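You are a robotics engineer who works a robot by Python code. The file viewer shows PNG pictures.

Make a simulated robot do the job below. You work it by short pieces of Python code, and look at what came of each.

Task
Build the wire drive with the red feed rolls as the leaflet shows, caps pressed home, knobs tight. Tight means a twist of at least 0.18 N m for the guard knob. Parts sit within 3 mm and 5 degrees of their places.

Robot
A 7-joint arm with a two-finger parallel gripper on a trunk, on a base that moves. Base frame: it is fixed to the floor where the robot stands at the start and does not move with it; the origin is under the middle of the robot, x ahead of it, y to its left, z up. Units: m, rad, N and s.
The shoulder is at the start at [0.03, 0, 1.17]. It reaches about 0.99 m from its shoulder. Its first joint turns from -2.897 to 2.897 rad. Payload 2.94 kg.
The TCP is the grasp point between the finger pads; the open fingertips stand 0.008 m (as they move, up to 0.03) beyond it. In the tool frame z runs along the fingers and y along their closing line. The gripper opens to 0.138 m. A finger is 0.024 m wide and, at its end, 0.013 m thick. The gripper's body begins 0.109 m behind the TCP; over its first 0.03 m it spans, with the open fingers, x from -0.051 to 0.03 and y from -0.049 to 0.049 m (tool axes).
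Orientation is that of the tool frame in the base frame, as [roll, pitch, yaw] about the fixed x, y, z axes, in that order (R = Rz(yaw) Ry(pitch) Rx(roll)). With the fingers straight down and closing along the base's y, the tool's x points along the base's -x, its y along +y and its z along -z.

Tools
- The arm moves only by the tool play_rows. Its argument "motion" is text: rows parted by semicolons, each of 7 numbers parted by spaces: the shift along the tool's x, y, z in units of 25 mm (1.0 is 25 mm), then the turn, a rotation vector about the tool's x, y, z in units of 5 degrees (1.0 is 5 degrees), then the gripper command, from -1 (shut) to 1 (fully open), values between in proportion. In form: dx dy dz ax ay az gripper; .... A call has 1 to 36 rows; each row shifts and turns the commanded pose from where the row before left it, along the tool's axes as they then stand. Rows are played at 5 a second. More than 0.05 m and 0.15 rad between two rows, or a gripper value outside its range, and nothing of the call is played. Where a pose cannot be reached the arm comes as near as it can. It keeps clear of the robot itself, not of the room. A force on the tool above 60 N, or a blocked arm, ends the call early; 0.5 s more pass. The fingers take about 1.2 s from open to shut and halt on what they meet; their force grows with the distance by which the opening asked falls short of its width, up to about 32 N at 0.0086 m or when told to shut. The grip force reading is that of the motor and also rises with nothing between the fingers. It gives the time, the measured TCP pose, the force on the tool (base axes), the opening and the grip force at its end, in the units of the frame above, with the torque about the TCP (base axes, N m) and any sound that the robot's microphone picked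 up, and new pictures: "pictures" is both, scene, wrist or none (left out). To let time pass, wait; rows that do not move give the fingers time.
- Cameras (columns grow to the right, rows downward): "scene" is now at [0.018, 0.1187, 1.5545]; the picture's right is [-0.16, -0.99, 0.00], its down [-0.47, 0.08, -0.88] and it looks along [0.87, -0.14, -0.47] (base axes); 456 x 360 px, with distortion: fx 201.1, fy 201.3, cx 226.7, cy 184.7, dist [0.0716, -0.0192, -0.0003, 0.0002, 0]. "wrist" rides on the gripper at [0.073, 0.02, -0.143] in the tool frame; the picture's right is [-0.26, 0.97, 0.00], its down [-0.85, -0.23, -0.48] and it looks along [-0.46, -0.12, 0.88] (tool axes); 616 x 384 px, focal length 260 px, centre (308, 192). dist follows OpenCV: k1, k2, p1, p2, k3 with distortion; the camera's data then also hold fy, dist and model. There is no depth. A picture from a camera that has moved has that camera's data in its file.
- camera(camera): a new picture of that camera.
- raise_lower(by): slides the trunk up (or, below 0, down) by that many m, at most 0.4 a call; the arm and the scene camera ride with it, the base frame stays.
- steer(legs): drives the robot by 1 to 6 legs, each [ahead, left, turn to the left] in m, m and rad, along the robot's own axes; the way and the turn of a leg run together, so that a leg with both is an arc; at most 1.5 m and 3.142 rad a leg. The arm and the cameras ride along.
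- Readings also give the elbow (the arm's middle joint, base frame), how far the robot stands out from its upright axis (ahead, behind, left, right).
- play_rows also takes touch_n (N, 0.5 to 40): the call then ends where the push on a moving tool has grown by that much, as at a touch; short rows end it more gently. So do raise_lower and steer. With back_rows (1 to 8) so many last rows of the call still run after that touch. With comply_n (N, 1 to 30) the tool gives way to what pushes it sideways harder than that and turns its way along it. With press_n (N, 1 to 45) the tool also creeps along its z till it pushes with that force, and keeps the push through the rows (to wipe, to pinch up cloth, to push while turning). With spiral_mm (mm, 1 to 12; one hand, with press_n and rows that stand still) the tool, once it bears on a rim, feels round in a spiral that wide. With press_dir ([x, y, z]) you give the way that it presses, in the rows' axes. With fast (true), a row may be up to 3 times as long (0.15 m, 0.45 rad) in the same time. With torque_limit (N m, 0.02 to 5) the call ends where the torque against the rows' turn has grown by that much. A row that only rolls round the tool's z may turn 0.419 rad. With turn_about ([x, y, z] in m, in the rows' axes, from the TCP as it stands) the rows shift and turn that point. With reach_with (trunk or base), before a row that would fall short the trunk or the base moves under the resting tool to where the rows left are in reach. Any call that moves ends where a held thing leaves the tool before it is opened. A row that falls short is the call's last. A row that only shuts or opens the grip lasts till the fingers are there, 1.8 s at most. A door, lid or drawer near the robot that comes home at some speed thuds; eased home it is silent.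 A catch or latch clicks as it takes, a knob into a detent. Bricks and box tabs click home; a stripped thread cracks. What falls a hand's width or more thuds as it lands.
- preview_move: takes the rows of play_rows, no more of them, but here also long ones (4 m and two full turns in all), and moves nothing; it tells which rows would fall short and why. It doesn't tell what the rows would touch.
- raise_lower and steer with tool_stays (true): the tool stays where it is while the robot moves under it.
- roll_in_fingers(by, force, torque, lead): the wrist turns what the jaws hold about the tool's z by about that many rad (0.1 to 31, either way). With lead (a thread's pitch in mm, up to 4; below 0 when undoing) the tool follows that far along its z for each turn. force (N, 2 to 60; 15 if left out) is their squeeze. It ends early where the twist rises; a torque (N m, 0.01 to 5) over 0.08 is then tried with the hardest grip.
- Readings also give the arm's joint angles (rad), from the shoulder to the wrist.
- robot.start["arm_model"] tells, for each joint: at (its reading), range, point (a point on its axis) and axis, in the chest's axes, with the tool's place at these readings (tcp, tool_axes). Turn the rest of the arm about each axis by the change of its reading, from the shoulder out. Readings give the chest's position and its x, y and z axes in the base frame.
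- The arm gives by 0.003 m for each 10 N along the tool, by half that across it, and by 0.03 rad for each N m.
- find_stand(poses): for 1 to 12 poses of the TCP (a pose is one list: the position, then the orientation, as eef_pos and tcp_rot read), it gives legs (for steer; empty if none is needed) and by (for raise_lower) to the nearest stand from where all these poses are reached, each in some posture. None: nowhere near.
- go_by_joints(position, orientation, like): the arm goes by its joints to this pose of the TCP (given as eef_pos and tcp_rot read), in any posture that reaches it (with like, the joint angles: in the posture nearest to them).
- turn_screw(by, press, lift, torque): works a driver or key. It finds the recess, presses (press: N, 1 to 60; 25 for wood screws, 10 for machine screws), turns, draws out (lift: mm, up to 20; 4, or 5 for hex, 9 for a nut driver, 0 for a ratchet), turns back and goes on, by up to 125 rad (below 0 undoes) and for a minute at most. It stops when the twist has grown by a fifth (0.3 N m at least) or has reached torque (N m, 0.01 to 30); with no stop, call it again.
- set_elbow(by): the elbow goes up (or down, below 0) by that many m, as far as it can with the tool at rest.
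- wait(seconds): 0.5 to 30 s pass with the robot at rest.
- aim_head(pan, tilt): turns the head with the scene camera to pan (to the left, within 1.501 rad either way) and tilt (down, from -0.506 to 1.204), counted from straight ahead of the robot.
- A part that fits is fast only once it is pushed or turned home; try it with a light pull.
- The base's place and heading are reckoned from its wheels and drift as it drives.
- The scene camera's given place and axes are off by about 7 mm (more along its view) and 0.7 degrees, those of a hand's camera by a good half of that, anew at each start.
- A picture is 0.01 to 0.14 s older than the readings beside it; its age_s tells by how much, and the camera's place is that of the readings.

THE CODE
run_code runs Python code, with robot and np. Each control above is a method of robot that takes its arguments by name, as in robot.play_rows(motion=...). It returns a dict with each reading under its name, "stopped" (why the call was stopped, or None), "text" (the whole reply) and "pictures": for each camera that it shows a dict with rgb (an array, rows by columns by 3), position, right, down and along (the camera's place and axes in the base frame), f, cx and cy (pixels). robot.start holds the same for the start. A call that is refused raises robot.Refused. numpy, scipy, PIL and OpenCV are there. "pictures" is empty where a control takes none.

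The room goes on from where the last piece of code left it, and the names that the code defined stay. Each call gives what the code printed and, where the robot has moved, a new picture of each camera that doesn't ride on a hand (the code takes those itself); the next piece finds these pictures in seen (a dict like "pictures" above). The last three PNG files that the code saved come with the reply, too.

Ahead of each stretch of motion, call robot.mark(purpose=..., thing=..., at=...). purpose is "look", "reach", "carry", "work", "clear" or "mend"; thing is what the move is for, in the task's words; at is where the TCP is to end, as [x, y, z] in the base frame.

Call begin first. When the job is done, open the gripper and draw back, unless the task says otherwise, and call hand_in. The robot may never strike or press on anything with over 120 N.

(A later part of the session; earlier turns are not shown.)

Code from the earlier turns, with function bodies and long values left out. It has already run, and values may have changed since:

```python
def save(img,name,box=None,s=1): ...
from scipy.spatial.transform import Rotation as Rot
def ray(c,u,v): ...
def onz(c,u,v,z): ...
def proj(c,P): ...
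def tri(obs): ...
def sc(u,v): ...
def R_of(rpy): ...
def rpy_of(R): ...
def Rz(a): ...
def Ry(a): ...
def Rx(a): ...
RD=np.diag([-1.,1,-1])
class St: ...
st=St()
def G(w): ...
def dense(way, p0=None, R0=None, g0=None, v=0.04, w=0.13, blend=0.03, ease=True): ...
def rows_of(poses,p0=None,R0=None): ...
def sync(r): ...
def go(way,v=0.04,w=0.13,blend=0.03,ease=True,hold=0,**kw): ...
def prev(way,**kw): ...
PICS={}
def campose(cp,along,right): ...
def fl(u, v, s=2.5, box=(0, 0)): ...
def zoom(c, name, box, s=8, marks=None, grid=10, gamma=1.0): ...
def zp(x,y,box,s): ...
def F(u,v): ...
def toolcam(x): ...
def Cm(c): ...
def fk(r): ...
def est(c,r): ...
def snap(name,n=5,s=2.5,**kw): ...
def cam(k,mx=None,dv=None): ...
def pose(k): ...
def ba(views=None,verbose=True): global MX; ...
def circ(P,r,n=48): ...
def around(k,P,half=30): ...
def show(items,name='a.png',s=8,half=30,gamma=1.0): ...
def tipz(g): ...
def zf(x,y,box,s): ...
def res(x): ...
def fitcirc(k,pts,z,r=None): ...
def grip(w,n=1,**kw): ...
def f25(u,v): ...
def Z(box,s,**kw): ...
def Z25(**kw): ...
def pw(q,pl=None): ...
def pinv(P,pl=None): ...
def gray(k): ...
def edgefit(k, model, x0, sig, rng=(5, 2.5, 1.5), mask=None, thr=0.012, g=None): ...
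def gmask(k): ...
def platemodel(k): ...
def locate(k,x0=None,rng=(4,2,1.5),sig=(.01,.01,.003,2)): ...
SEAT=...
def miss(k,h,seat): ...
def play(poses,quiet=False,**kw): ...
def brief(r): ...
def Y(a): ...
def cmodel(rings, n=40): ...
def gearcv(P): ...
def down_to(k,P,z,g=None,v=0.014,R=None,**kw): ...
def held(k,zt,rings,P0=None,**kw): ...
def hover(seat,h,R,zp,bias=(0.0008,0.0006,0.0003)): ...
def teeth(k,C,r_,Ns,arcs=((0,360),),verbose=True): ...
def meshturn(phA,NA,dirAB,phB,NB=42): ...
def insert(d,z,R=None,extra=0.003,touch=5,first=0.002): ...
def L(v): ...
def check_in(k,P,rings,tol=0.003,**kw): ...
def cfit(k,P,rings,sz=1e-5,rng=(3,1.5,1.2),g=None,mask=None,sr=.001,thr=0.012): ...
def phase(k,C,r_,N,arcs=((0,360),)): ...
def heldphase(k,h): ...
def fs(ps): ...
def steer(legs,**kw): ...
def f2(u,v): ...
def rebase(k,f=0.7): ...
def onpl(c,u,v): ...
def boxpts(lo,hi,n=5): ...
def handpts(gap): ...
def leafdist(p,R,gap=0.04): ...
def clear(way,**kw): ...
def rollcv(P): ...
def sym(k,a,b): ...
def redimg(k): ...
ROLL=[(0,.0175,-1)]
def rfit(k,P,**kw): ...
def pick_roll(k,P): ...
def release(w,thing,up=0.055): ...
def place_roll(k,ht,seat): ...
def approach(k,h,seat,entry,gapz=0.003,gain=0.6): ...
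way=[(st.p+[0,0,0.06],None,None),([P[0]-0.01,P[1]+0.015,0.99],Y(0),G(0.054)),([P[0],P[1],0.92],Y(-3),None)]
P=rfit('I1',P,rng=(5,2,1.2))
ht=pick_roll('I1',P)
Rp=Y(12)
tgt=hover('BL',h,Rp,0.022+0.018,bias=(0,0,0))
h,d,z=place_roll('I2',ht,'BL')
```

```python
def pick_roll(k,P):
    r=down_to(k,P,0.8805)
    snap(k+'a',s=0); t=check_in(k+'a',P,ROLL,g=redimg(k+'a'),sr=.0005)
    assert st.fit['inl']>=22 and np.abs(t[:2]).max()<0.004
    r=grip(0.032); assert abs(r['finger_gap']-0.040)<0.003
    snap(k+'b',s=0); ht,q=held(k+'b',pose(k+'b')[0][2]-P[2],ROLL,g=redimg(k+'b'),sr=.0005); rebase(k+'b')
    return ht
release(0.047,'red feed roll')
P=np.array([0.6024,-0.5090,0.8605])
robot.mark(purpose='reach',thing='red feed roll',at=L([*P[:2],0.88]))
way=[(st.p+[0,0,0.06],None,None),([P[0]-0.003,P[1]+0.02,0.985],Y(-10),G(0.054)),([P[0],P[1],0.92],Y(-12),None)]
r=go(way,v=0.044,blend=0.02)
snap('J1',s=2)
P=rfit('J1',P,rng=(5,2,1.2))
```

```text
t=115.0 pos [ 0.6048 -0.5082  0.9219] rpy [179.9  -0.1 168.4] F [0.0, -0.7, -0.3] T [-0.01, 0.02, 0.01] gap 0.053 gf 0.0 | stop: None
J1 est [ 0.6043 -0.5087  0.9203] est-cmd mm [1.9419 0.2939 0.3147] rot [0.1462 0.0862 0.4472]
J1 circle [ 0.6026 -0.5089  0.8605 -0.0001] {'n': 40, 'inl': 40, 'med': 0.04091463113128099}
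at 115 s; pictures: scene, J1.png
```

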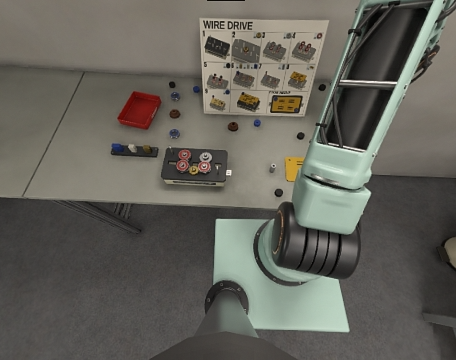

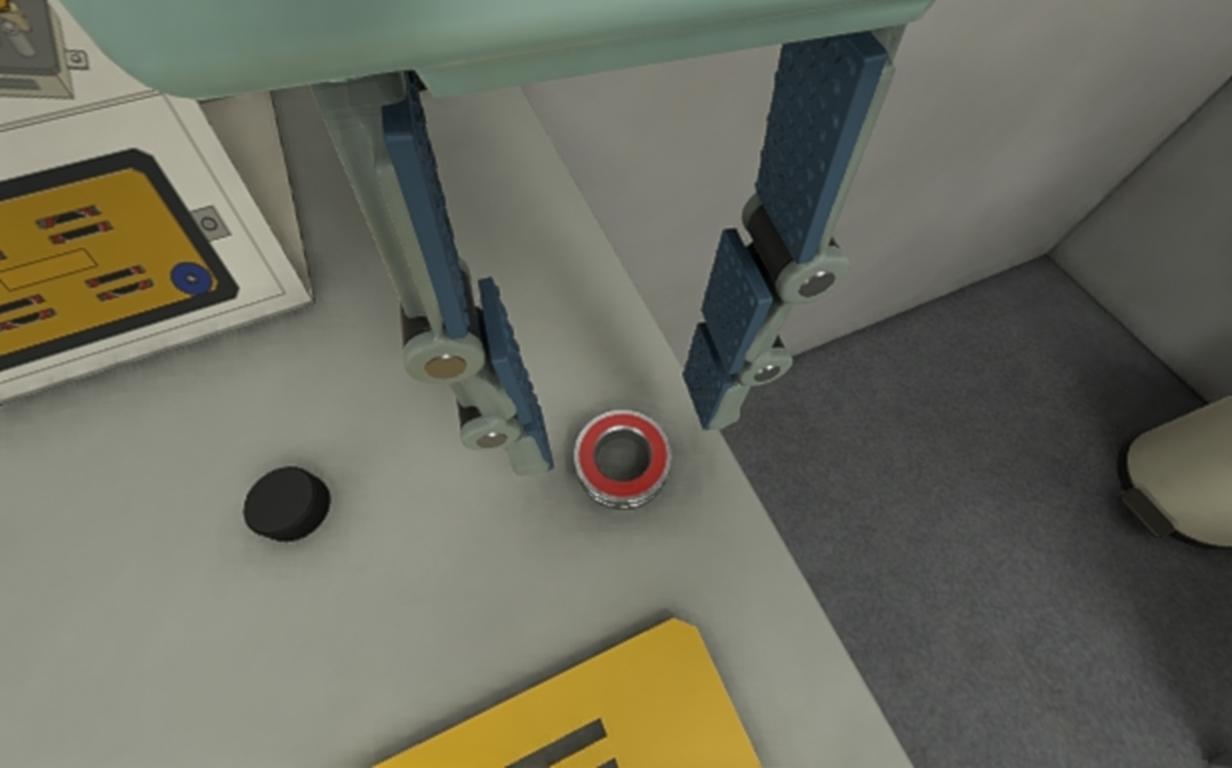

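```python
ht=pick_roll('J1',P); h=ht+[0,0,0.012]
Rp=Y(-3); tgt=hover('BR',h,Rp,0.022+0.018,bias=(0,0,0))
robot.mark(purpose='carry',thing='red feed roll',at=L([tgt[0],tgt[1],0.945]))
r=go([(st.p+[-0.002,0.01,0.09],Y(-11),None),([0.545,-0.2,1.0],Y(-6),None),([tgt[0]+.001,tgt[1]-.005,1.0],Rp,None),(tgt,Rp,None)],v=0.042,blend=0.014)
h,d,z=place_roll('J2',ht,'BR')
def capcv(P,r_=0.015,hh=0.012): return [circ(P,r_),circ(P-[0,0,hh],r_)]
Pc=np.array([0.4008,-0.2706,0.8605])
show([('A3',Pc,capcv(Pc)),('A4',Pc,capcv(Pc)),('D4',Pc,capcv(Pc))],'b.png',s=9,half=28,gamma=0.6)
```

```text
t=116.2 pos [ 0.6008 -0.5094  0.8813] rpy [180.   -0.1 168.4] F [0.2, -0.2, 0.1] T [0.02, 0.02, -0.02] gap 0.053 gf 0.1 | stop: None
J1a est [ 0.6012 -0.51    0.88  ] est-cmd mm [ 0.5104 -0.7461 -0.203 ] rot [0.0811 0.1062 0.453 ]
J1a circle [ 0.6016 -0.5086  0.8605 -0.    ] {'n': 40, 'inl': 40, 'med': 0.04106834747210703}
  in tool [-0.0001  0.0014  0.0195]
t=117.3 pos [ 0.6014 -0.51    0.8812] rpy [180.   0. 168.] F [0.2, 0.5, 0.0] T [0.02, 0.02, 0.01] gap 0.0396 gf 25.0 | stop: None
   >> mean force: [0.0, 0.73, -0.19]
J1b est [ 0.601  -0.5098  0.8803] est-cmd mm [ 0.3535 -0.5334  0.1315] rot [0.0389 0.0269 0.1276]
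_t circle [ 0.0004  0.     -0.0198 -0.    ] {'n': 40, 'inl': 40, 'med': 0.04271543632481416}
  held in tool [-0.0004  0.      0.0198]
t=121.0 pos [ 0.508  -0.0139  0.9744] rpy [179.9   0.1 176.8] F [0.1, -0.5, -0.3] T [0.01, -0.04, 0.01] gap 0.0396 gf 25.2 | stop: None
J2 est [ 0.5081 -0.015   0.9744] est-cmd mm [ 0.0007  0.6335 -0.1489] rot [ 0.0982 -0.1242 -0.2196]
_t circle [ 0.0004  0.     -0.0198 -0.0001] {'n': 40, 'inl': 40, 'med': 0.04446044322517609}
  held in tool [-0.0004  0.      0.0198]
J2 plate [ 0.4897  0.0208  0.9034 -2.9546] d mm [ 0.39 -0.55  0.67] {'n': 224, 'inl': 212, 'med': 0.10323230027486822}
  miss (target-held) mm [ 0.32 -1.24] held point above plate mm 39.2 tilt deg [0.12 0.1 ]
J2c est [ 0.5089 -0.0155  0.9606] est-cmd mm [0.6206 0.8603 0.2486] rot [ 0.0245 -0.103   0.2465]
J2c plate [ 0.4898  0.0207  0.9031 -2.911 ] d mm [ 0.48 -0.66  0.37] {'n': 232, 'inl': 208, 'med': 0.11310609158862105}
  miss (target-held) mm [-0.36 -0.77] held point above plate mm 25.7 tilt deg [0.1  0.02]
t=123.7 pos [ 0.5076 -0.0166  0.9461] rpy [180.    0.1 177.2] F [-0.4, 0.3, 0.3] T [0.0, -0.01, 0.0] gap 0.0396 gf 25.1 | stop: stopped in row 5: the force on the tool changed by as much as was asked; the commanded pose now lies on the row's line, as far along as the tool got
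J2d est [ 0.5077 -0.0166  0.9455] est-cmd mm [-0.3032  0.3243 -0.2638] rot [ 0.0218 -0.0766  0.2191]
J2d plate [ 0.4887  0.0204  0.9029 -2.9572] d mm [-0.57 -1.04  0.23] {'n': 229, 'inl': 214, 'med': 0.11143961652291691}
  miss (target-held) mm [-0.25 -0.1 ] held point above plate mm 10.8 tilt deg [0.08 0.02]
at 124 s; pictures: scene, a.png, b.png
```

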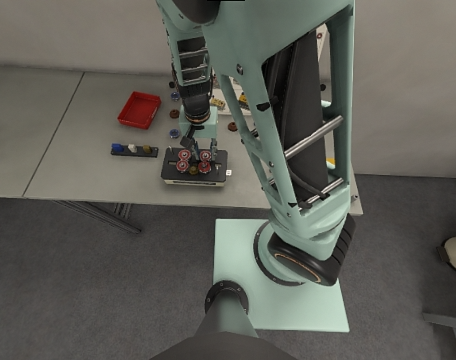

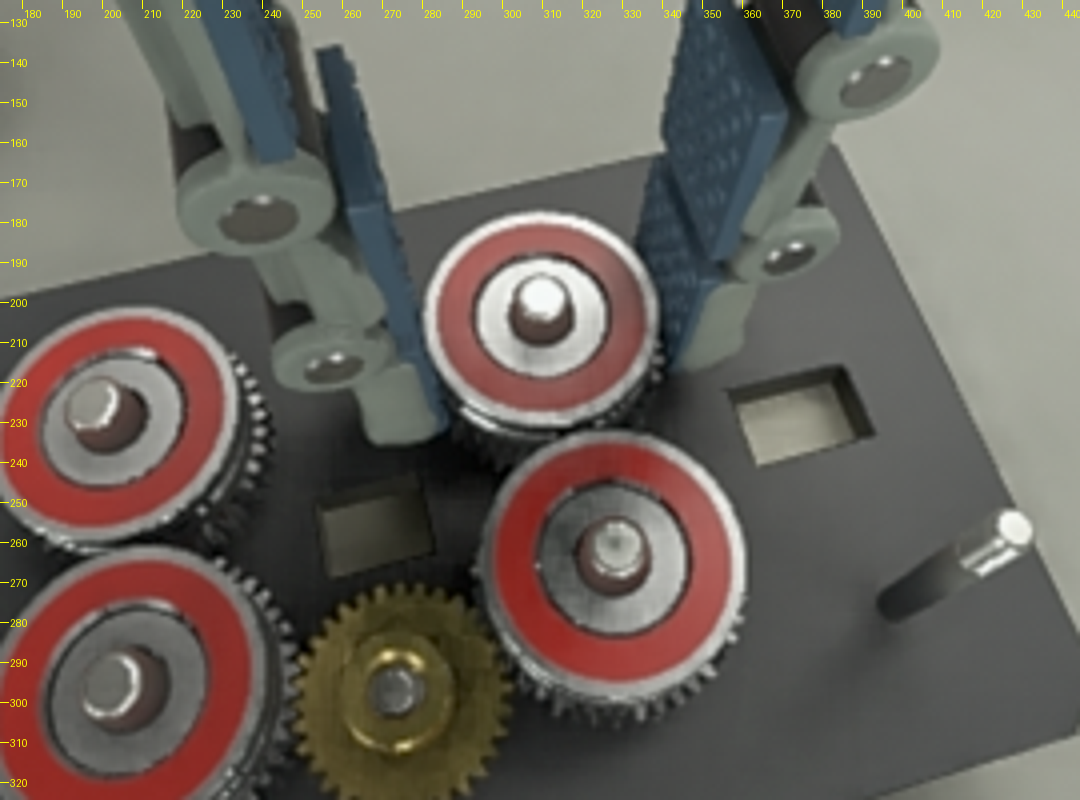

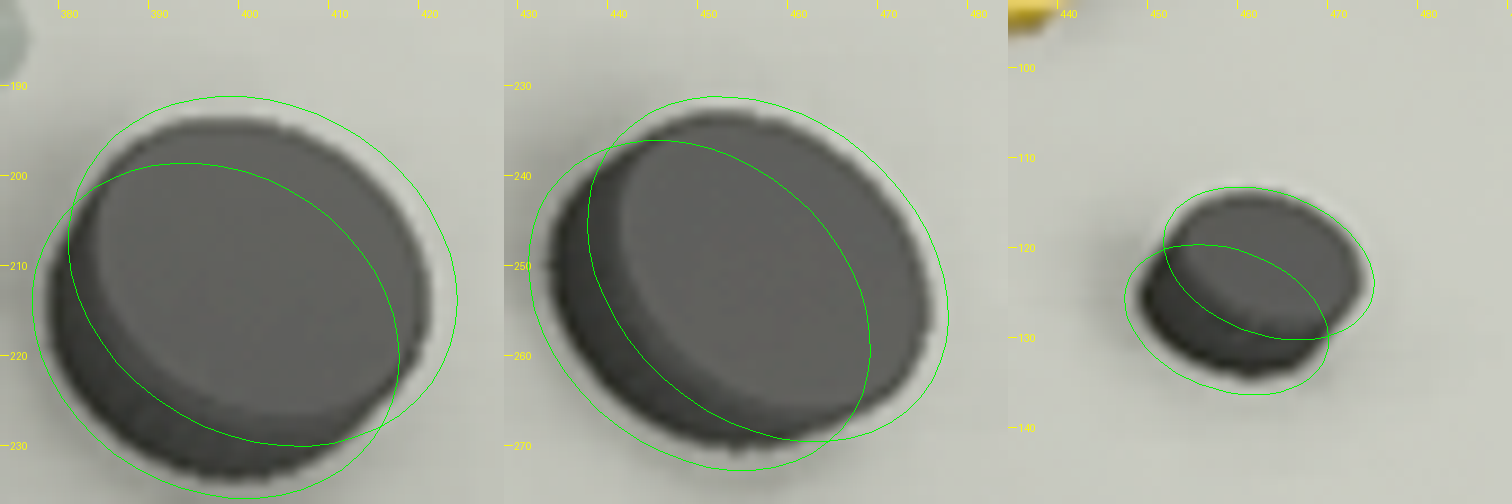

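```python
def caprings(k,P,r_=0.0132,hh=0.012,half=80):
    c=cam(k)['position']; a=np.degrees(np.arctan2(P[1]-c[1],P[0]-c[0]))
    return [(0,r_,1,a-half,a+half),(-hh,r_,1,a+180-half,a+180+half)]
def capfit(k,P,half=80,**kw): return cfit(k,P,caprings(k,P,half=half),**kw)
for k in ('A2','A3','A4'): capfit(k,Pc)
def Rr(v): return Rot.from_rotvec(v).as_matrix()
PL=np.array([0.4893,0.0210,0.9028,-2.92])
release(0.047,'red feed roll')
P=np.array([0.6455,-0.3815,0.8605])
robot.mark(purpose='reach',thing='black cap',at=L([*P[:2],0.881]))
way=[(st.p+[0,0,0.055],None,None),([P[0]-0.006,P[1]+0.018,0.985],Y(-14),G(0.042)),([P[0],P[1],0.92],Y(-16),None)]
assert clear(way)>0.02
r=go(way,v=0.042,blend=0.02)
snap('K1',s=0)
P=capfit('K1',P,rng=(5,2,1.2))
show([('K1',P,capcv(P,.0132))],s=7,half=50,gamma=.7)
```

```text
A2 circle [ 0.4007 -0.2704  0.8605  0.0002] {'n': 80, 'inl': 80, 'med': 0.08817586257038093}
A3 circle [ 0.4007 -0.2701  0.8605  0.0001] {'n': 80, 'inl': 80, 'med': 0.10405387587966314}
A4 circle [ 0.4009 -0.2709  0.8605  0.0001] {'n': 80, 'inl': 80, 'med': 0.0778767469757388}
leaflet clearance min 0.090 end 0.090
t=127.5 pos [ 0.647  -0.3794  0.9201] rpy [180.    0.1 164.3] F [0.4, -0.6, -0.1] T [0.01, 0.01, -0.02] gap 0.0415 gf 0.1 | stop: None
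K1 est [ 0.6465 -0.3803  0.9196] est-cmd mm [ 1.0002  1.2308 -0.368 ] rot [-0.0234  0.0029  0.3003]
K1 circle [ 0.6459 -0.3815  0.8605  0.0002] {'n': 80, 'inl': 80, 'med': 0.07300134308457268}
at 127 s; pictures: scene, a.png
```

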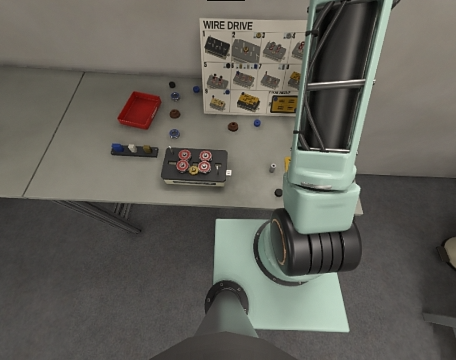

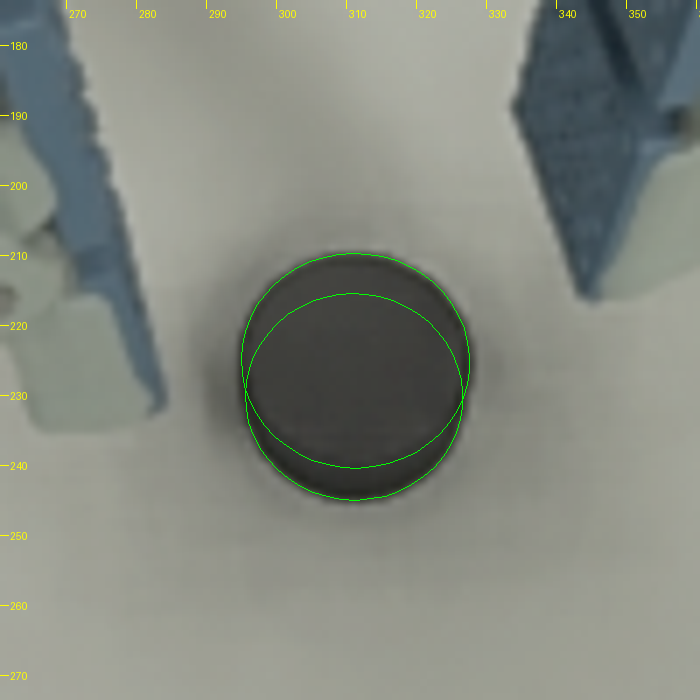

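```python
def pick_cap(k,P,z=0.8818):
    r=down_to(k,P,z)
    snap(k+'a',s=0); q=capfit(k+'a',P); p_,R_=pose(k+'a'); t=R_.T@(q-p_); print('  in tool',t)
    assert st.fit['inl']>=45 and np.abs(t[:2]).max()<0.004
    r=grip(0.014); assert abs(r['finger_gap']-0.0265)<0.003
    snap(k+'b',s=0); q2=capfit(k+'b',q,half=35); p_,R_=pose(k+'b'); h=R_.T@(q2-[0,0,0.012]-p_); print('  bottom in tool',h); rebase(k+'b')
    return h
h=pick_cap('K1',P)
Rp=Y(-22); tgt=hover('FR',h,Rp,0.030+0.018,bias=(0,0,0))
robot.mark(purpose='carry',thing='black cap',at=L([tgt[0],tgt[1],0.958]))
r=go([(st.p+[-0.004,0.008,0.09],Y(-17),None),([0.53,-0.14,1.008],Y(-20),None),([tgt[0]+.002,tgt[1]-.005,1.008],Rp,None),(tgt,Rp,None)],v=0.04,blend=0.014)
snap('K2',s=0)
d,z=approach('K2',h,'FR',0.030)
p_,R_=pose('K2c');Pq=p_+R_@h+[0,0,.012]
show([('K1b',pose('K1b')[0]+pose('K1b')[1]@h+[0,0,.012],capcv(pose('K1b')[0]+pose('K1b')[1]@h+[0,0,.012],.0134)),('K2c',Pq,capcv(Pq,.0134))],s=6,half=55,gamma=.7)
```

```text
t=128.6 pos [ 0.6453 -0.3827  0.8825] rpy [-179.9    0.1  164.3] F [0.6, -0.4, 0.9] T [-0.02, -0.02, -0.03] gap 0.0415 gf 0.1 | stop: None
K1a est [ 0.6454 -0.3827  0.8822] est-cmd mm [ 0.5445 -0.0134  0.0069] rot [-0.0552  0.0598  0.3538]
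K1a circle [ 0.6451 -0.3814  0.8605  0.0003] {'n': 80, 'inl': 80, 'med': 0.06666469121138192}
  in tool [0.0007 0.0013 0.0217]
t=129.3 pos [ 0.6452 -0.3826  0.8825] rpy [-179.9    0.1  164.3] F [-0.2, -0.5, -0.4] T [0.04, 0.02, 0.01] gap 0.0277 gf 32.1 | stop: None
   >> mean force: [0.18, -0.08, 0.16]
K1b est [ 0.6454 -0.3826  0.8822] est-cmd mm [0.5479 0.1517 0.0494] rot [-0.0414  0.0353  0.3228]
K1b circle [ 0.6449 -0.3825  0.8605  0.0002] {'n': 80, 'inl': 80, 'med': 0.052238855099803146}
  bottom in tool [ 0.0005 -0.      0.0337]
t=132.6 pos [ 0.4698 -0.0139  0.9865] rpy [179.9   0.1 157.8] F [0.3, -0.3, -0.3] T [0.01, -0.04, 0.0] gap 0.0277 gf 32.3 | stop: None
K2 est [ 0.4687 -0.0147  0.9857] est-cmd mm [ 1.6895 -0.6703  1.2227] rot [ 0.1016 -0.1671 -0.1112]
K2 plate [ 0.4909  0.0209  0.902  -2.9318] d mm [ 1.58 -0.11 -0.78] {'n': 216, 'inl': 181, 'med': 0.16021358305693542}
  miss (target-held) mm [-0.22  0.51] held point above plate mm 50.0 tilt deg [0.17 0.1 ]
K2c est [ 0.4685 -0.0134  0.9671] est-cmd mm [ 1.6536  0.3897 -0.3765] rot [ 0.1147 -0.1501 -0.0754]
K2c plate [ 0.4905  0.0215  0.9013 -2.8534] d mm [ 1.15  0.5  -1.45] {'n': 216, 'inl': 167, 'med': 0.16633775156820949}
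  miss (target-held) mm [-0.42 -0.29] held point above plate mm 32.1 tilt deg [0.15 0.11]
at 134 s; pictures: scene, a.png
```

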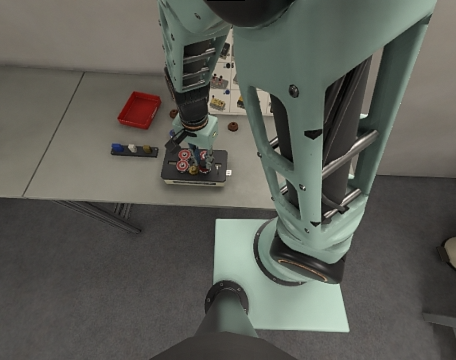

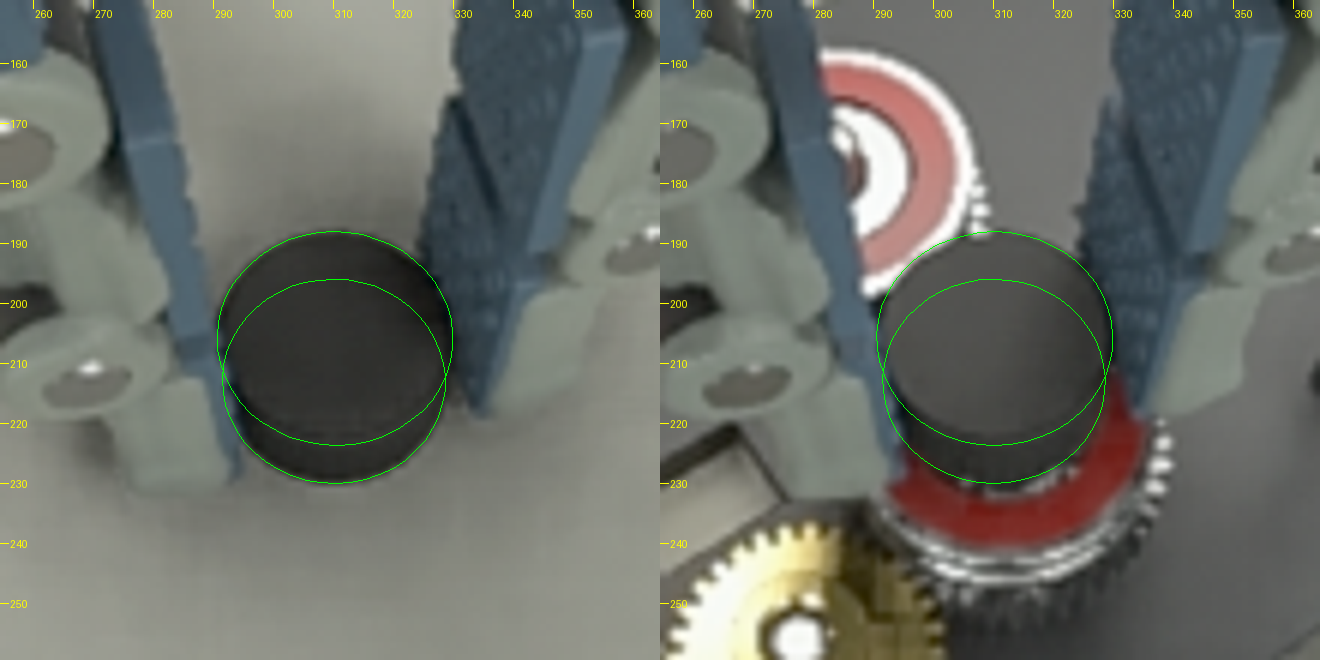

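```python
def ringmodel(x,xr=None):
    a=np.radians(np.arange(0,360,9.)); P=[];T=[]
    for s_ in ('FL','FR','BL','BR'):
        P.append(np.stack([SEAT[s_][0]+.0174*np.cos(a),SEAT[s_][1]+.0174*np.sin(a),0*a+0.0222],1));T.append(np.stack([-np.sin(a),np.cos(a),0*a],1))
    P=np.concatenate(P);T=np.concatenate(T)
    return pw(P,x),T@Rz(x[3]).T,-np.ones(len(P))
def locate_r(k,x0=None,sig=(.01,.01,.002,.2),rng=(3,1.5,1.2)):
    x,i=edgefit(k,ringmodel,PL if x0 is None else x0,np.array(sig),rng=rng,g=redimg(k),thr=0.03)
    print(k,'rings',x,'d mm',np.round((x-PL)[:3]*1000,2),{a:b for a,b in i.items() if a!='pts'}); return x
for k in ('J2d','K2','K2c'): locate_r(k); locate(k)
zoom('K2c','a.png',(60,100,460,384),4,marks=list(PICS['K2c']['pts']))
```

```text
J2d rings [ 0.4889  0.0207  0.9043 -3.1525] d mm [-0.4  -0.32  1.48] {'n': 133, 'inl': 128, 'med': 0.1536151119063652}
J2d plate [ 0.4887  0.0204  0.9029 -2.9572] d mm [-0.57 -0.64  0.13] {'n': 229, 'inl': 214, 'med': 0.11140239475410939}
K2 rings [ 0.4906  0.0204  0.9023 -3.2902] d mm [ 1.32 -0.61 -0.52] {'n': 102, 'inl': 87, 'med': 0.12016525220939786}
K2 plate [ 0.4909  0.0209  0.902  -2.9318] d mm [ 1.58 -0.11 -0.78] {'n': 216, 'inl': 181, 'med': 0.16021358305693542}
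K2c rings [ 0.4901  0.0209  0.9019 -3.1523] d mm [ 0.76 -0.09 -0.93] {'n': 99, 'inl': 80, 'med': 0.18990931027888228}
K2c plate [ 0.4905  0.0215  0.9013 -2.8534] d mm [ 1.15  0.5  -1.45] {'n': 216, 'inl': 167, 'med': 0.16633775156820949}
at 134 s; pictures: a.png
```

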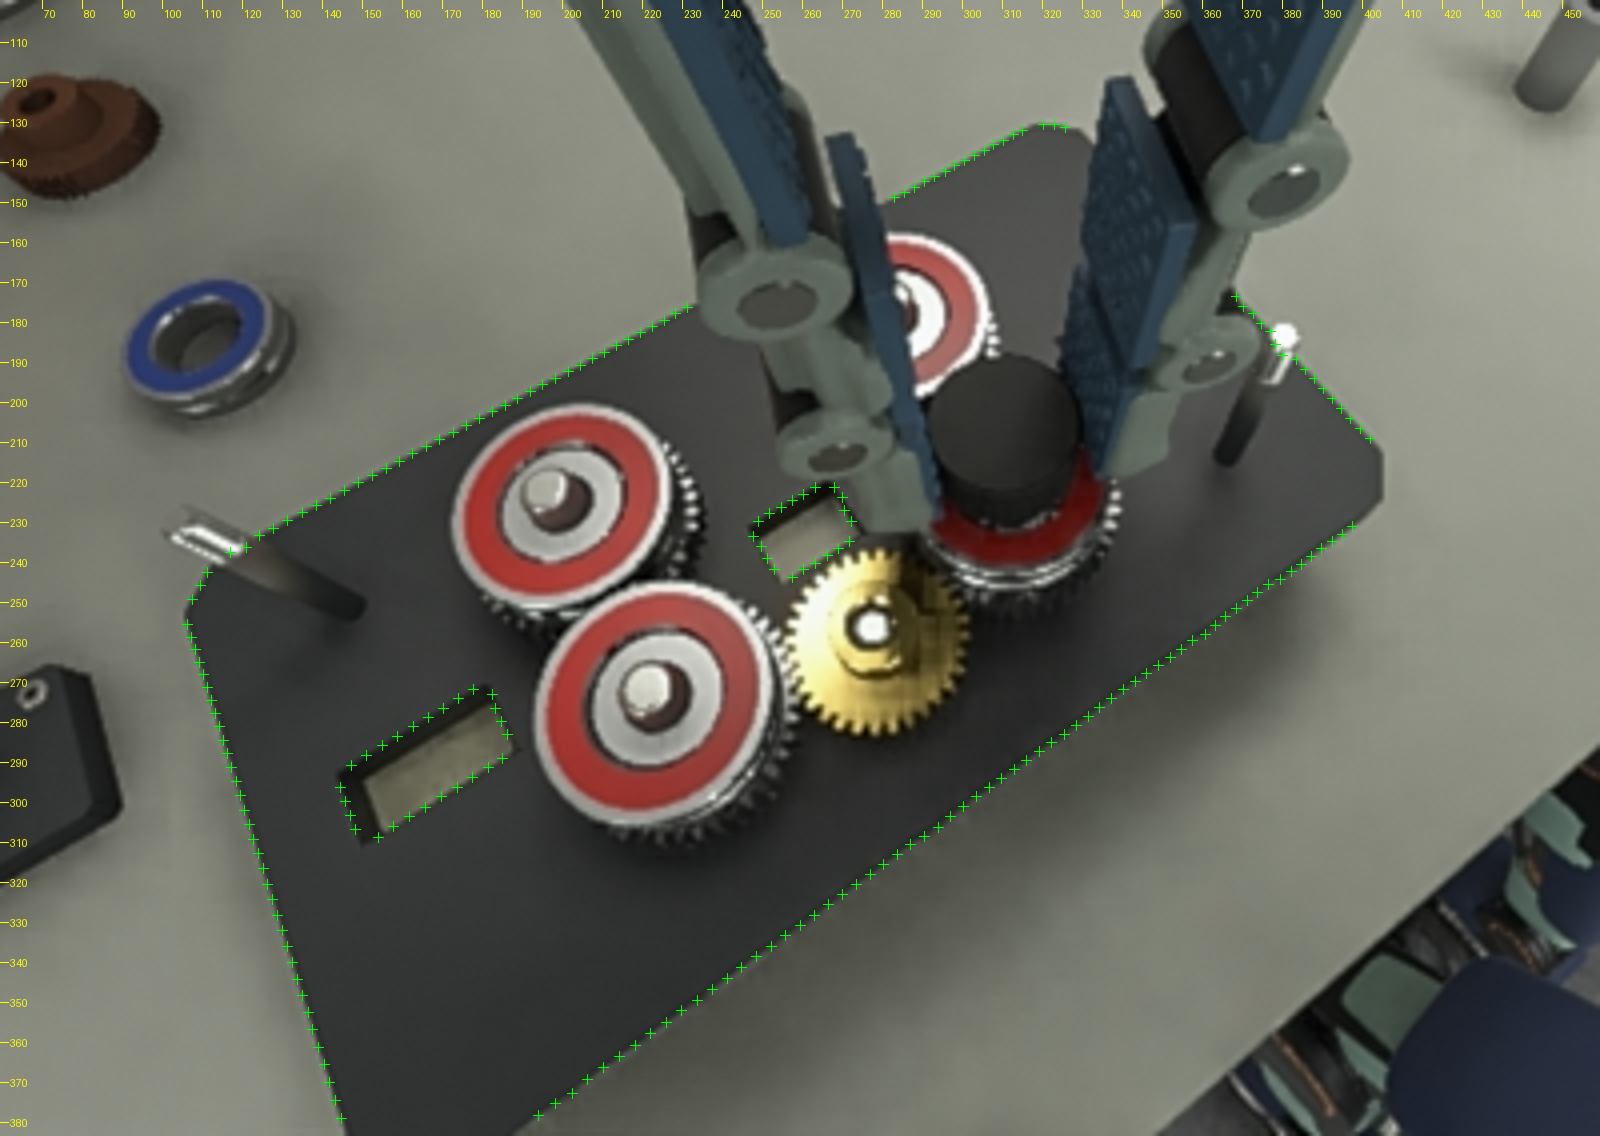

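```python
r=insert(np.array([-0.0005,-0.0003,0]),z-0.022,None,touch=6,first=0.001,extra=0.002)
snap('K3',s=0); d,z=miss('K3',h,'FR')
zoom('K3','a.png',(255,160,365,265),6,gamma=.7)
```

```text
t=134.9 pos [ 0.4681 -0.0147  0.9611] rpy [179.9   0.1 157.8] F [-0.6, 0.6, 1.7] T [-0.03, 0.02, -0.01] gap 0.0277 gf 31.7 | stop: stopped in row 4: the force on the tool changed by as much as was asked; the commanded pose now lies on the row's line, as far along as the tool got
K3 est [ 0.467  -0.0147  0.9609] est-cmd mm [ 0.5818 -0.6517 -0.1099] rot [ 0.1186 -0.124  -0.0313]
K3 plate [ 0.4899  0.0203  0.9019 -2.848 ] d mm [ 0.61 -0.66 -0.94] {'n': 217, 'inl': 179, 'med': 0.14808712147490907}
  miss (target-held) mm [ 0.63 -0.11] held point above plate mm 25.3 tilt deg [0.12 0.12]
at 135 s; pictures: scene, a.png
```

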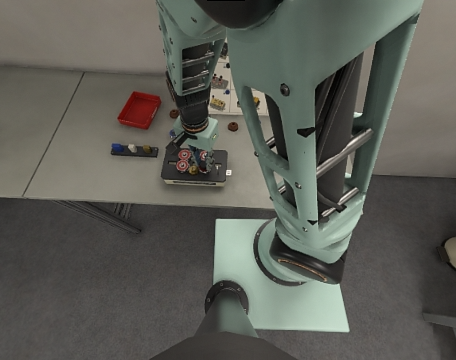

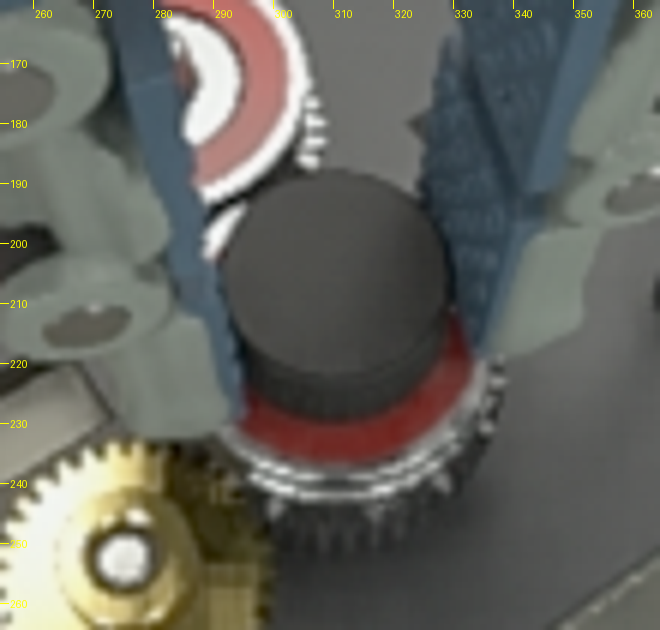

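```python
robot.mark(purpose='work',thing='black cap',at=L(st.p-[0,0,0.003]))
r=play([(st.p,st.R,st.g)]*7,press_n=25)
print(r['text'])
snap('K4',s=0); d,z=miss('K4',h,'FR')
zoom('K4','a.png',(255,160,365,265),6,gamma=.7)
```

```text
t=136.6 pos [ 0.4681 -0.0144  0.9568] rpy [179.8   0.1 157.7] F [-2.0, -1.8, 22.0] T [-0.05, 0.07, -0.03] gap 0.0277 gf 31.8 | stop: None
   >> mean force: [-2.86, -1.6, 18.54]
   >> heard: snap
time: 136.6
eef_pos: [0.4681, -0.0144, 0.9568]
tcp_rot: [3.138, 0.002, 2.753]
force: [-2.0, -1.8, 22.0]
mean force: [-2.86, -1.6, 18.54]
wrist_torque: [-0.05, 0.07, -0.03]
finger_gap: 0.0277
grasp_force: 31.8
joint angles: [-1.148, 0.319, -0.532, 2.302, 0.298, 0.579, 0.766]
elbow: [0.2689, -0.1041, 1.5064]
joints allow a turn about the tool's z of: [2.967, -5.061]
trunk travel left (down, up): [-0.39, 0.063]
robot x, y, heading: [0.1637, -0.2245, -0.009]
stands out: [0.355, 0.283, 0.283, 0.283]
chest position: [0.1625, -0.2254, 1.1699]
chest axes: [[1.0, -0.0077, 0.0014], [0.0077, 1.0, 0.0009], [-0.0014, -0.0009, 1.0]]
head pan, tilt: [0.0, 1.15]
heard: snap
K4 est [ 0.4679 -0.014   0.9562] est-cmd mm [-0.1617 -0.4285 -0.1451] rot [ 0.2342 -0.1826 -0.1682]
K4 plate [ 0.4907  0.0213  0.9018 -2.8312] d mm [ 1.42  0.31 -0.99] {'n': 213, 'inl': 183, 'med': 0.1346333564015982}
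  miss (target-held) mm [0.44 0.08] held point above plate mm 20.7 tilt deg [0.18 0.23]
at 137 s; pictures: scene, a.png
```

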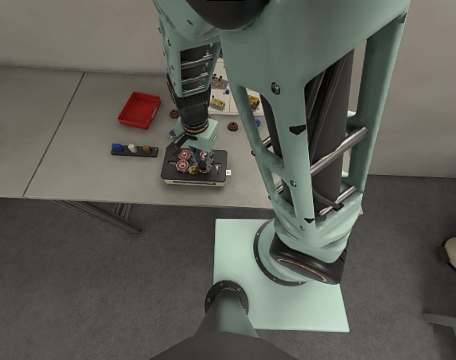

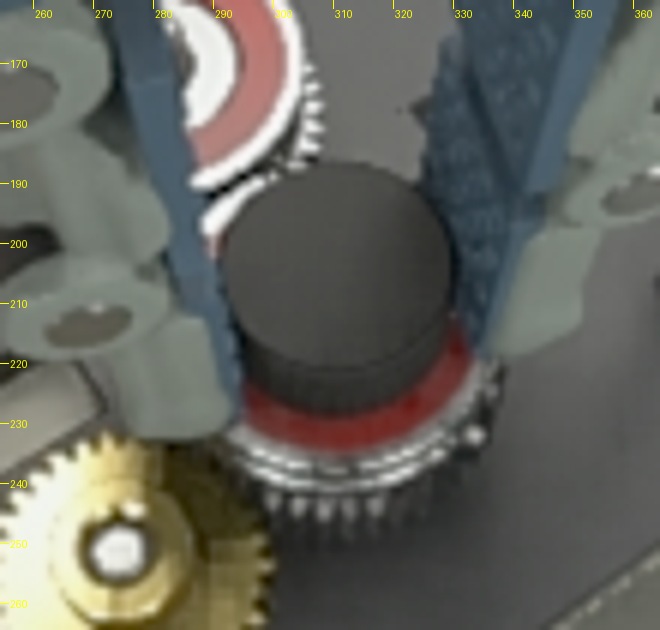

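```python
def pull_check(f=4.5):
    F0=st.r['force'][2]; up=(F0+f)*0.0003; z0=st.p[2]; st.p=st.p-[0,0,F0*0.0003]
    p0=st.p.copy(); ups=[up*0.35,up*0.65,up*0.85,up,up,up]
    r=play([(p0+[0,0,u],st.R,st.g) for u in ups]); print('rose mm',round((r['eef_pos'][2]-z0)*1000,1)); return r
F0=st.r['force'][2]; z0=st.p[2]; st.p=st.p-[0,0,F0*0.0003]; p0=st.p.copy()
r=play([(p0+[0,0,u],st.R,st.g) for u in (0.002,0.004,0.005,0.006,0.007,0.008,0.008,0.008)],touch_n=27)
print(r['eef_pos'][2]-z0)
```

```text
t=138.4 pos [ 0.4681 -0.0144  0.9567] rpy [179.9   0.1 157.7] F [-0.1, 0.1, -0.5] T [0.0, 0.01, -0.02] gap 0.0277 gf 31.8 | stop: None
   >> mean force: [0.21, -0.26, 2.1]
0.00034566843053762675
at 138 s; pictures: scene
```

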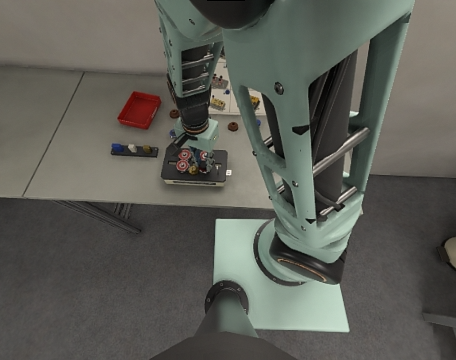

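```python
st.p=st.p-[0,0,0.0012]; p0=st.p.copy()
r=play([(p0+[0,0,u],st.R,st.g) for u in (0.001,0.002,0.002,0.002,0.002)])
print(r['eef_pos'][2]-z0)
```

```text
t=139.5 pos [ 0.4681 -0.0144  0.9567] rpy [179.9   0.  157.8] F [-0.4, -0.4, -6.0] T [0.04, -0.06, -0.06] gap 0.0272 gf 31.8 | stop: None
   >> mean force: [0.38, -0.33, -6.37]
0.00034566843053762675
at 140 s; pictures: scene
```

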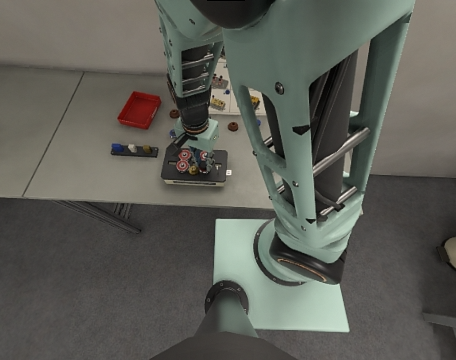

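```python
def YT(a,t): return Rz(a)@Ry(-t)@RD
P=np.array([0.9062,-0.5103,0.8605]); Rt=YT(-3,18)
def tiltgrasp(P,R,tipz_=0.8542,ahead=0.004):
    f=np.array([R[0,2],R[1,2],0]); f/=np.linalg.norm(f)
    return np.array([P[0],P[1],tipz_])+ahead*f-0.0297*R[:,2]
gp=tiltgrasp(P,Rt)
way=[(st.p+[0,0,0.05],None,None),([0.66,-0.42,1.0],YT(-8,8),G(0.042)),([0.77,-0.51,0.97],YT(-4,16),None),(gp+[0,0,0.036],Rt,None)]
assert clear(way)>0.02; print(leafdist(gp,Rt))
prev(way+[(gp,None,None)])
release(0.035,'black cap',0.05)
robot.mark(purpose='reach',thing='black cap',at=L(gp))
r=go(way,v=0.042,blend=0.02)
snap('M1',s=2)
P=capfit('M1',P,rng=(6,2,1.2))
show([('M1',P,capcv(P,.0134))],s=6,half=50,gamma=.7)
```

```text
leaflet clearance min 0.035 end 0.035
0.03515906352621925
every row is in reach
t=145.2 pos [ 0.9014 -0.5103  0.918 ] rpy [179.9  17.9 177. ] F [0.2, 0.1, 0.7] T [0.03, 0.01, 0.01] gap 0.0415 gf 0.0 | stop: None
M1 est [ 0.901  -0.5104  0.9171] est-cmd mm [ 0.0168 -0.378  -1.3763] rot [0.1248 0.0011 0.0952]
M1 circle [ 0.9079 -0.5099  0.8605  0.0001] {'n': 80, 'inl': 80, 'med': 0.0724052824725018}
at 145 s; pictures: scene, M1.png, a.png
```

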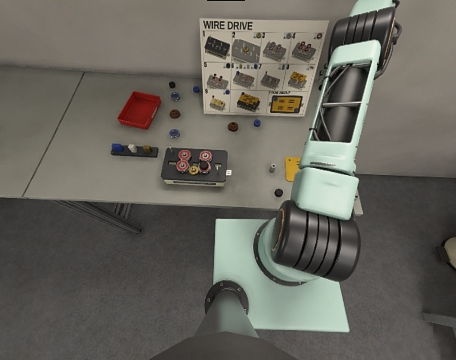

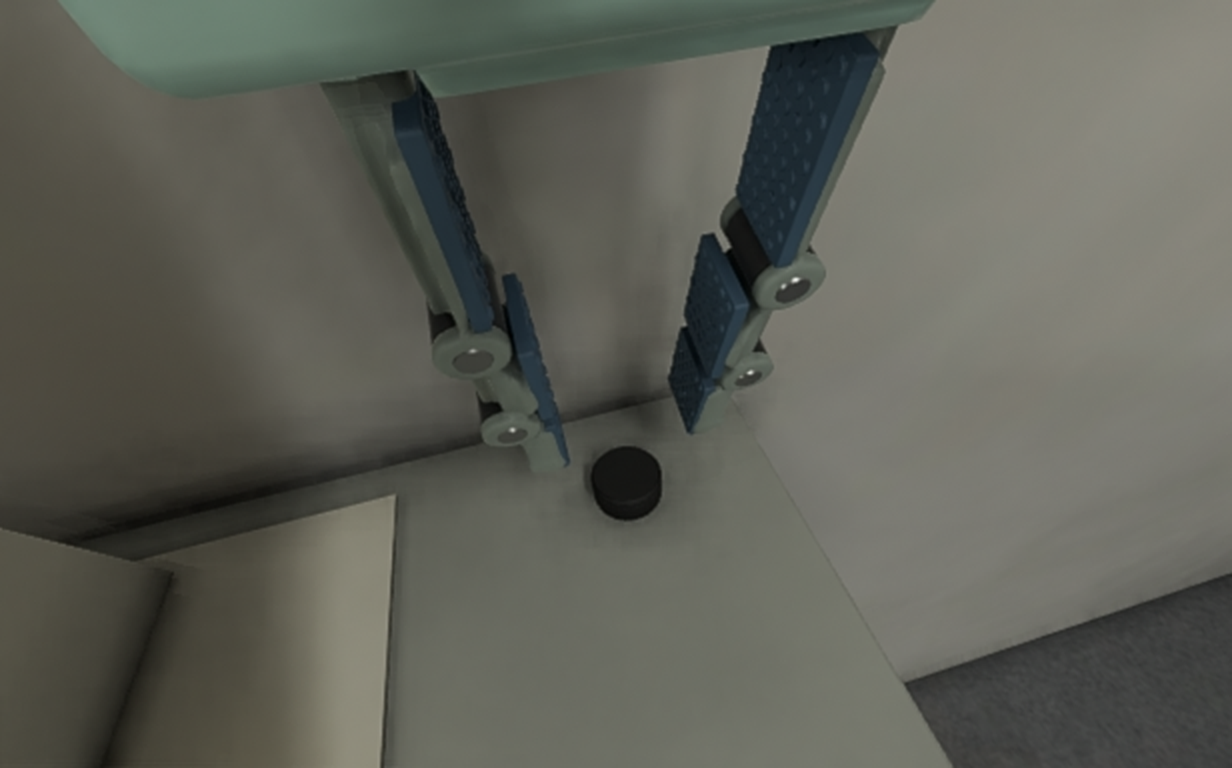

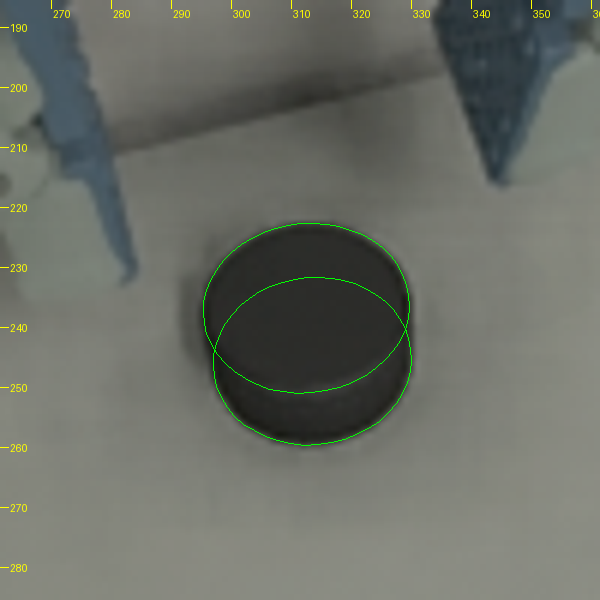

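```python
gp=tiltgrasp(P,Rt)
r=down_to('M1',gp,gp[2]+0.0003,v=0.012)
snap('M2',s=0); q=capfit('M2',P); p_,R_=pose('M2'); t=R_.T@(q-p_); print('  in tool',t, 'gp err',p_-gp)
assert st.fit['inl']>=45 and abs(t[1])<0.004
r=grip(0.014); assert abs(r['finger_gap']-0.0265)<0.003
snap('M3',s=0); q2=capfit('M3',q,half=35); p_,R_=pose('M3'); h=R_.T@(q2-[0,0,0.012]-p_); print('  bottom in tool',h); rebase('M3')
Rgr=R_.copy()
show([('M2',q,capcv(q,.0134)),('M3',q2,capcv(q2,.0134))],s=6,half=50,gamma=.7)
```

```text
t=146.3 pos [ 0.9007 -0.5102  0.8842] rpy [179.9  18.  177. ] F [-0.3, -0.1, 0.0] T [0.02, 0.0, 0.01] gap 0.0415 gf 0.1 | stop: None
M2 est [ 0.9016 -0.5103  0.884 ] est-cmd mm [-1.1487 -1.0514 -0.1335] rot [ 0.1569 -0.0757  0.0881]
M2 circle [ 0.9065 -0.5098  0.8605  0.0002] {'n': 80, 'inl': 80, 'med': 0.08477238546847743}
  in tool [0.0026 0.0007 0.0239] gp err [-0.0012 -0.0007  0.0015]
t=147.1 pos [ 0.9008 -0.51    0.8842] rpy [179.8  18.  177. ] F [-0.2, 0.0, 0.2] T [-0.01, 0.01, -0.03] gap 0.0278 gf 31.4 | stop: None
   >> mean force: [-0.06, -0.24, 0.19]
M3 est [ 0.9016 -0.5102  0.884 ] est-cmd mm [-1.11   -0.9019 -0.1281] rot [ 0.1968 -0.0803  0.1028]
M3 circle [ 0.9066 -0.5105  0.8605  0.0002] {'n': 80, 'inl': 80, 'med': 0.09455075327928864}
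  bottom in tool [ 0.0063 -0.0002  0.0353]
at 147 s; pictures: scene, a.png
```

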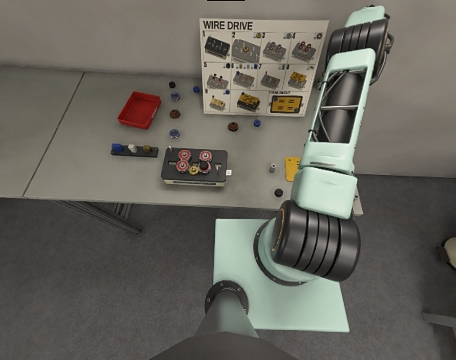

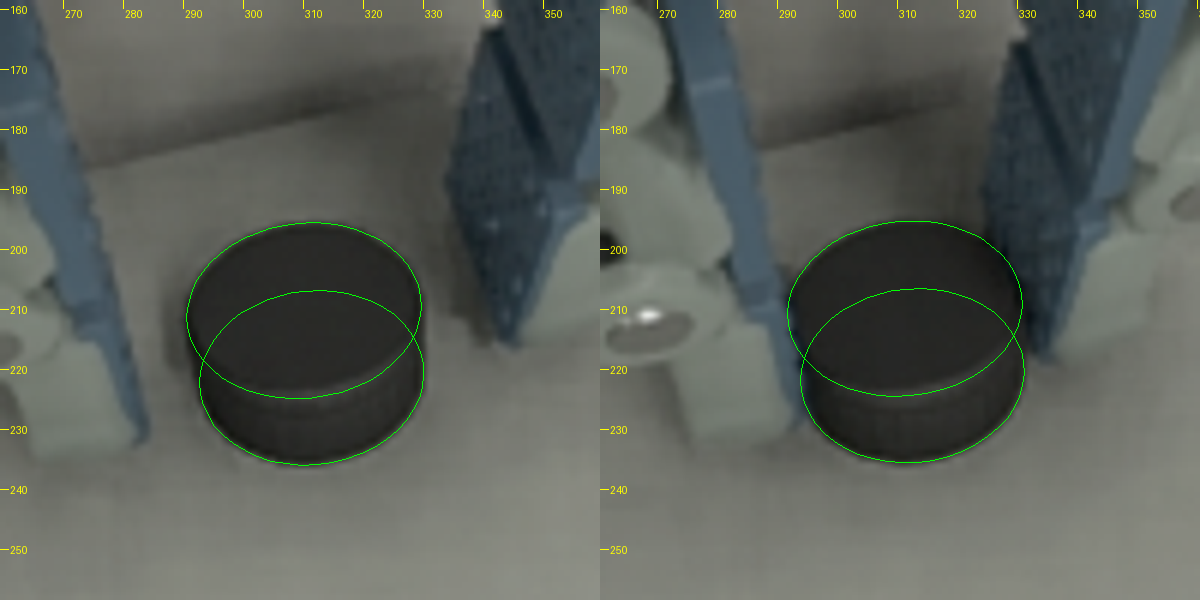

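```python
Rp=YT(-3,18); tgt=hover('BR',h,Rp,0.030+0.018,bias=(0,0,0))
way=[(st.p+[-0.008,0,0.05],Rp,None),([0.77,-0.51,0.975],Rp,None),([0.66,-0.42,1.0],Rp,None),([tgt[0]+.003,tgt[1]-.006,1.008],Rp,None),(tgt,Rp,None)]
assert clear(way)>0.02; prev(way+[(tgt-[0,0,.03],None,None)])
robot.mark(purpose='carry',thing='black cap',at=L([tgt[0],tgt[1],0.958]))
r=go(way,v=0.04,blend=0.014)
snap('M4',s=2)
locate_r('M4')
d,z=approach('M4',h,'BR',0.030); xr=locate_r('M4c')
p_,R_=pose('M4c');Pq=p_+R_@h+[0,0,.012]
show([('M4c',Pq,capcv(Pq,.0134))],s=6,half=55,gamma=.7)
```

```text
leaflet clearance min 0.035 end 0.262
every row is in reach
t=152.4 pos [ 0.5051 -0.0122  0.985 ] rpy [180.   17.9 177. ] F [0.2, -0.1, 0.1] T [0.0, 0.05, 0.02] gap 0.0278 gf 32.1 | stop: None
M4 est [ 0.5047 -0.0123  0.9843] est-cmd mm [ 1.132   3.2457 -1.956 ] rot [-0.0006  0.0697  0.0496]
M4 rings [ 0.491   0.0208  0.9018 -3.1127] d mm [ 1.71 -0.21 -1.  ] {'n': 123, 'inl': 109, 'med': 0.161918848394349}
M4 plate [ 0.4905  0.0208  0.9023 -2.8682] d mm [ 1.19 -0.18 -0.51] {'n': 206, 'inl': 200, 'med': 0.08686637595290081}
  miss (target-held) mm [ 0.13 -3.41] held point above plate mm 46.6 tilt deg [17.62 -0.91]
M4c est [ 0.5044 -0.0155  0.9719] est-cmd mm [ 0.79    2.1363 -0.8981] rot [-0.0215  0.061   0.0259]
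M4c plate [ 0.4899  0.021   0.9028 -2.9418] d mm [0.61 0.01 0.01] {'n': 204, 'inl': 195, 'med': 0.07000671527125196}
  miss (target-held) mm [-0.23 -0.08] held point above plate mm 33.5 tilt deg [17.62 -0.94]
M4c rings [ 0.4904  0.0209  0.9025 -3.1755] d mm [ 1.06 -0.06 -0.35] {'n': 115, 'inl': 101, 'med': 0.18582511411882988}
at 153 s; pictures: scene, M4.png, a.png
```

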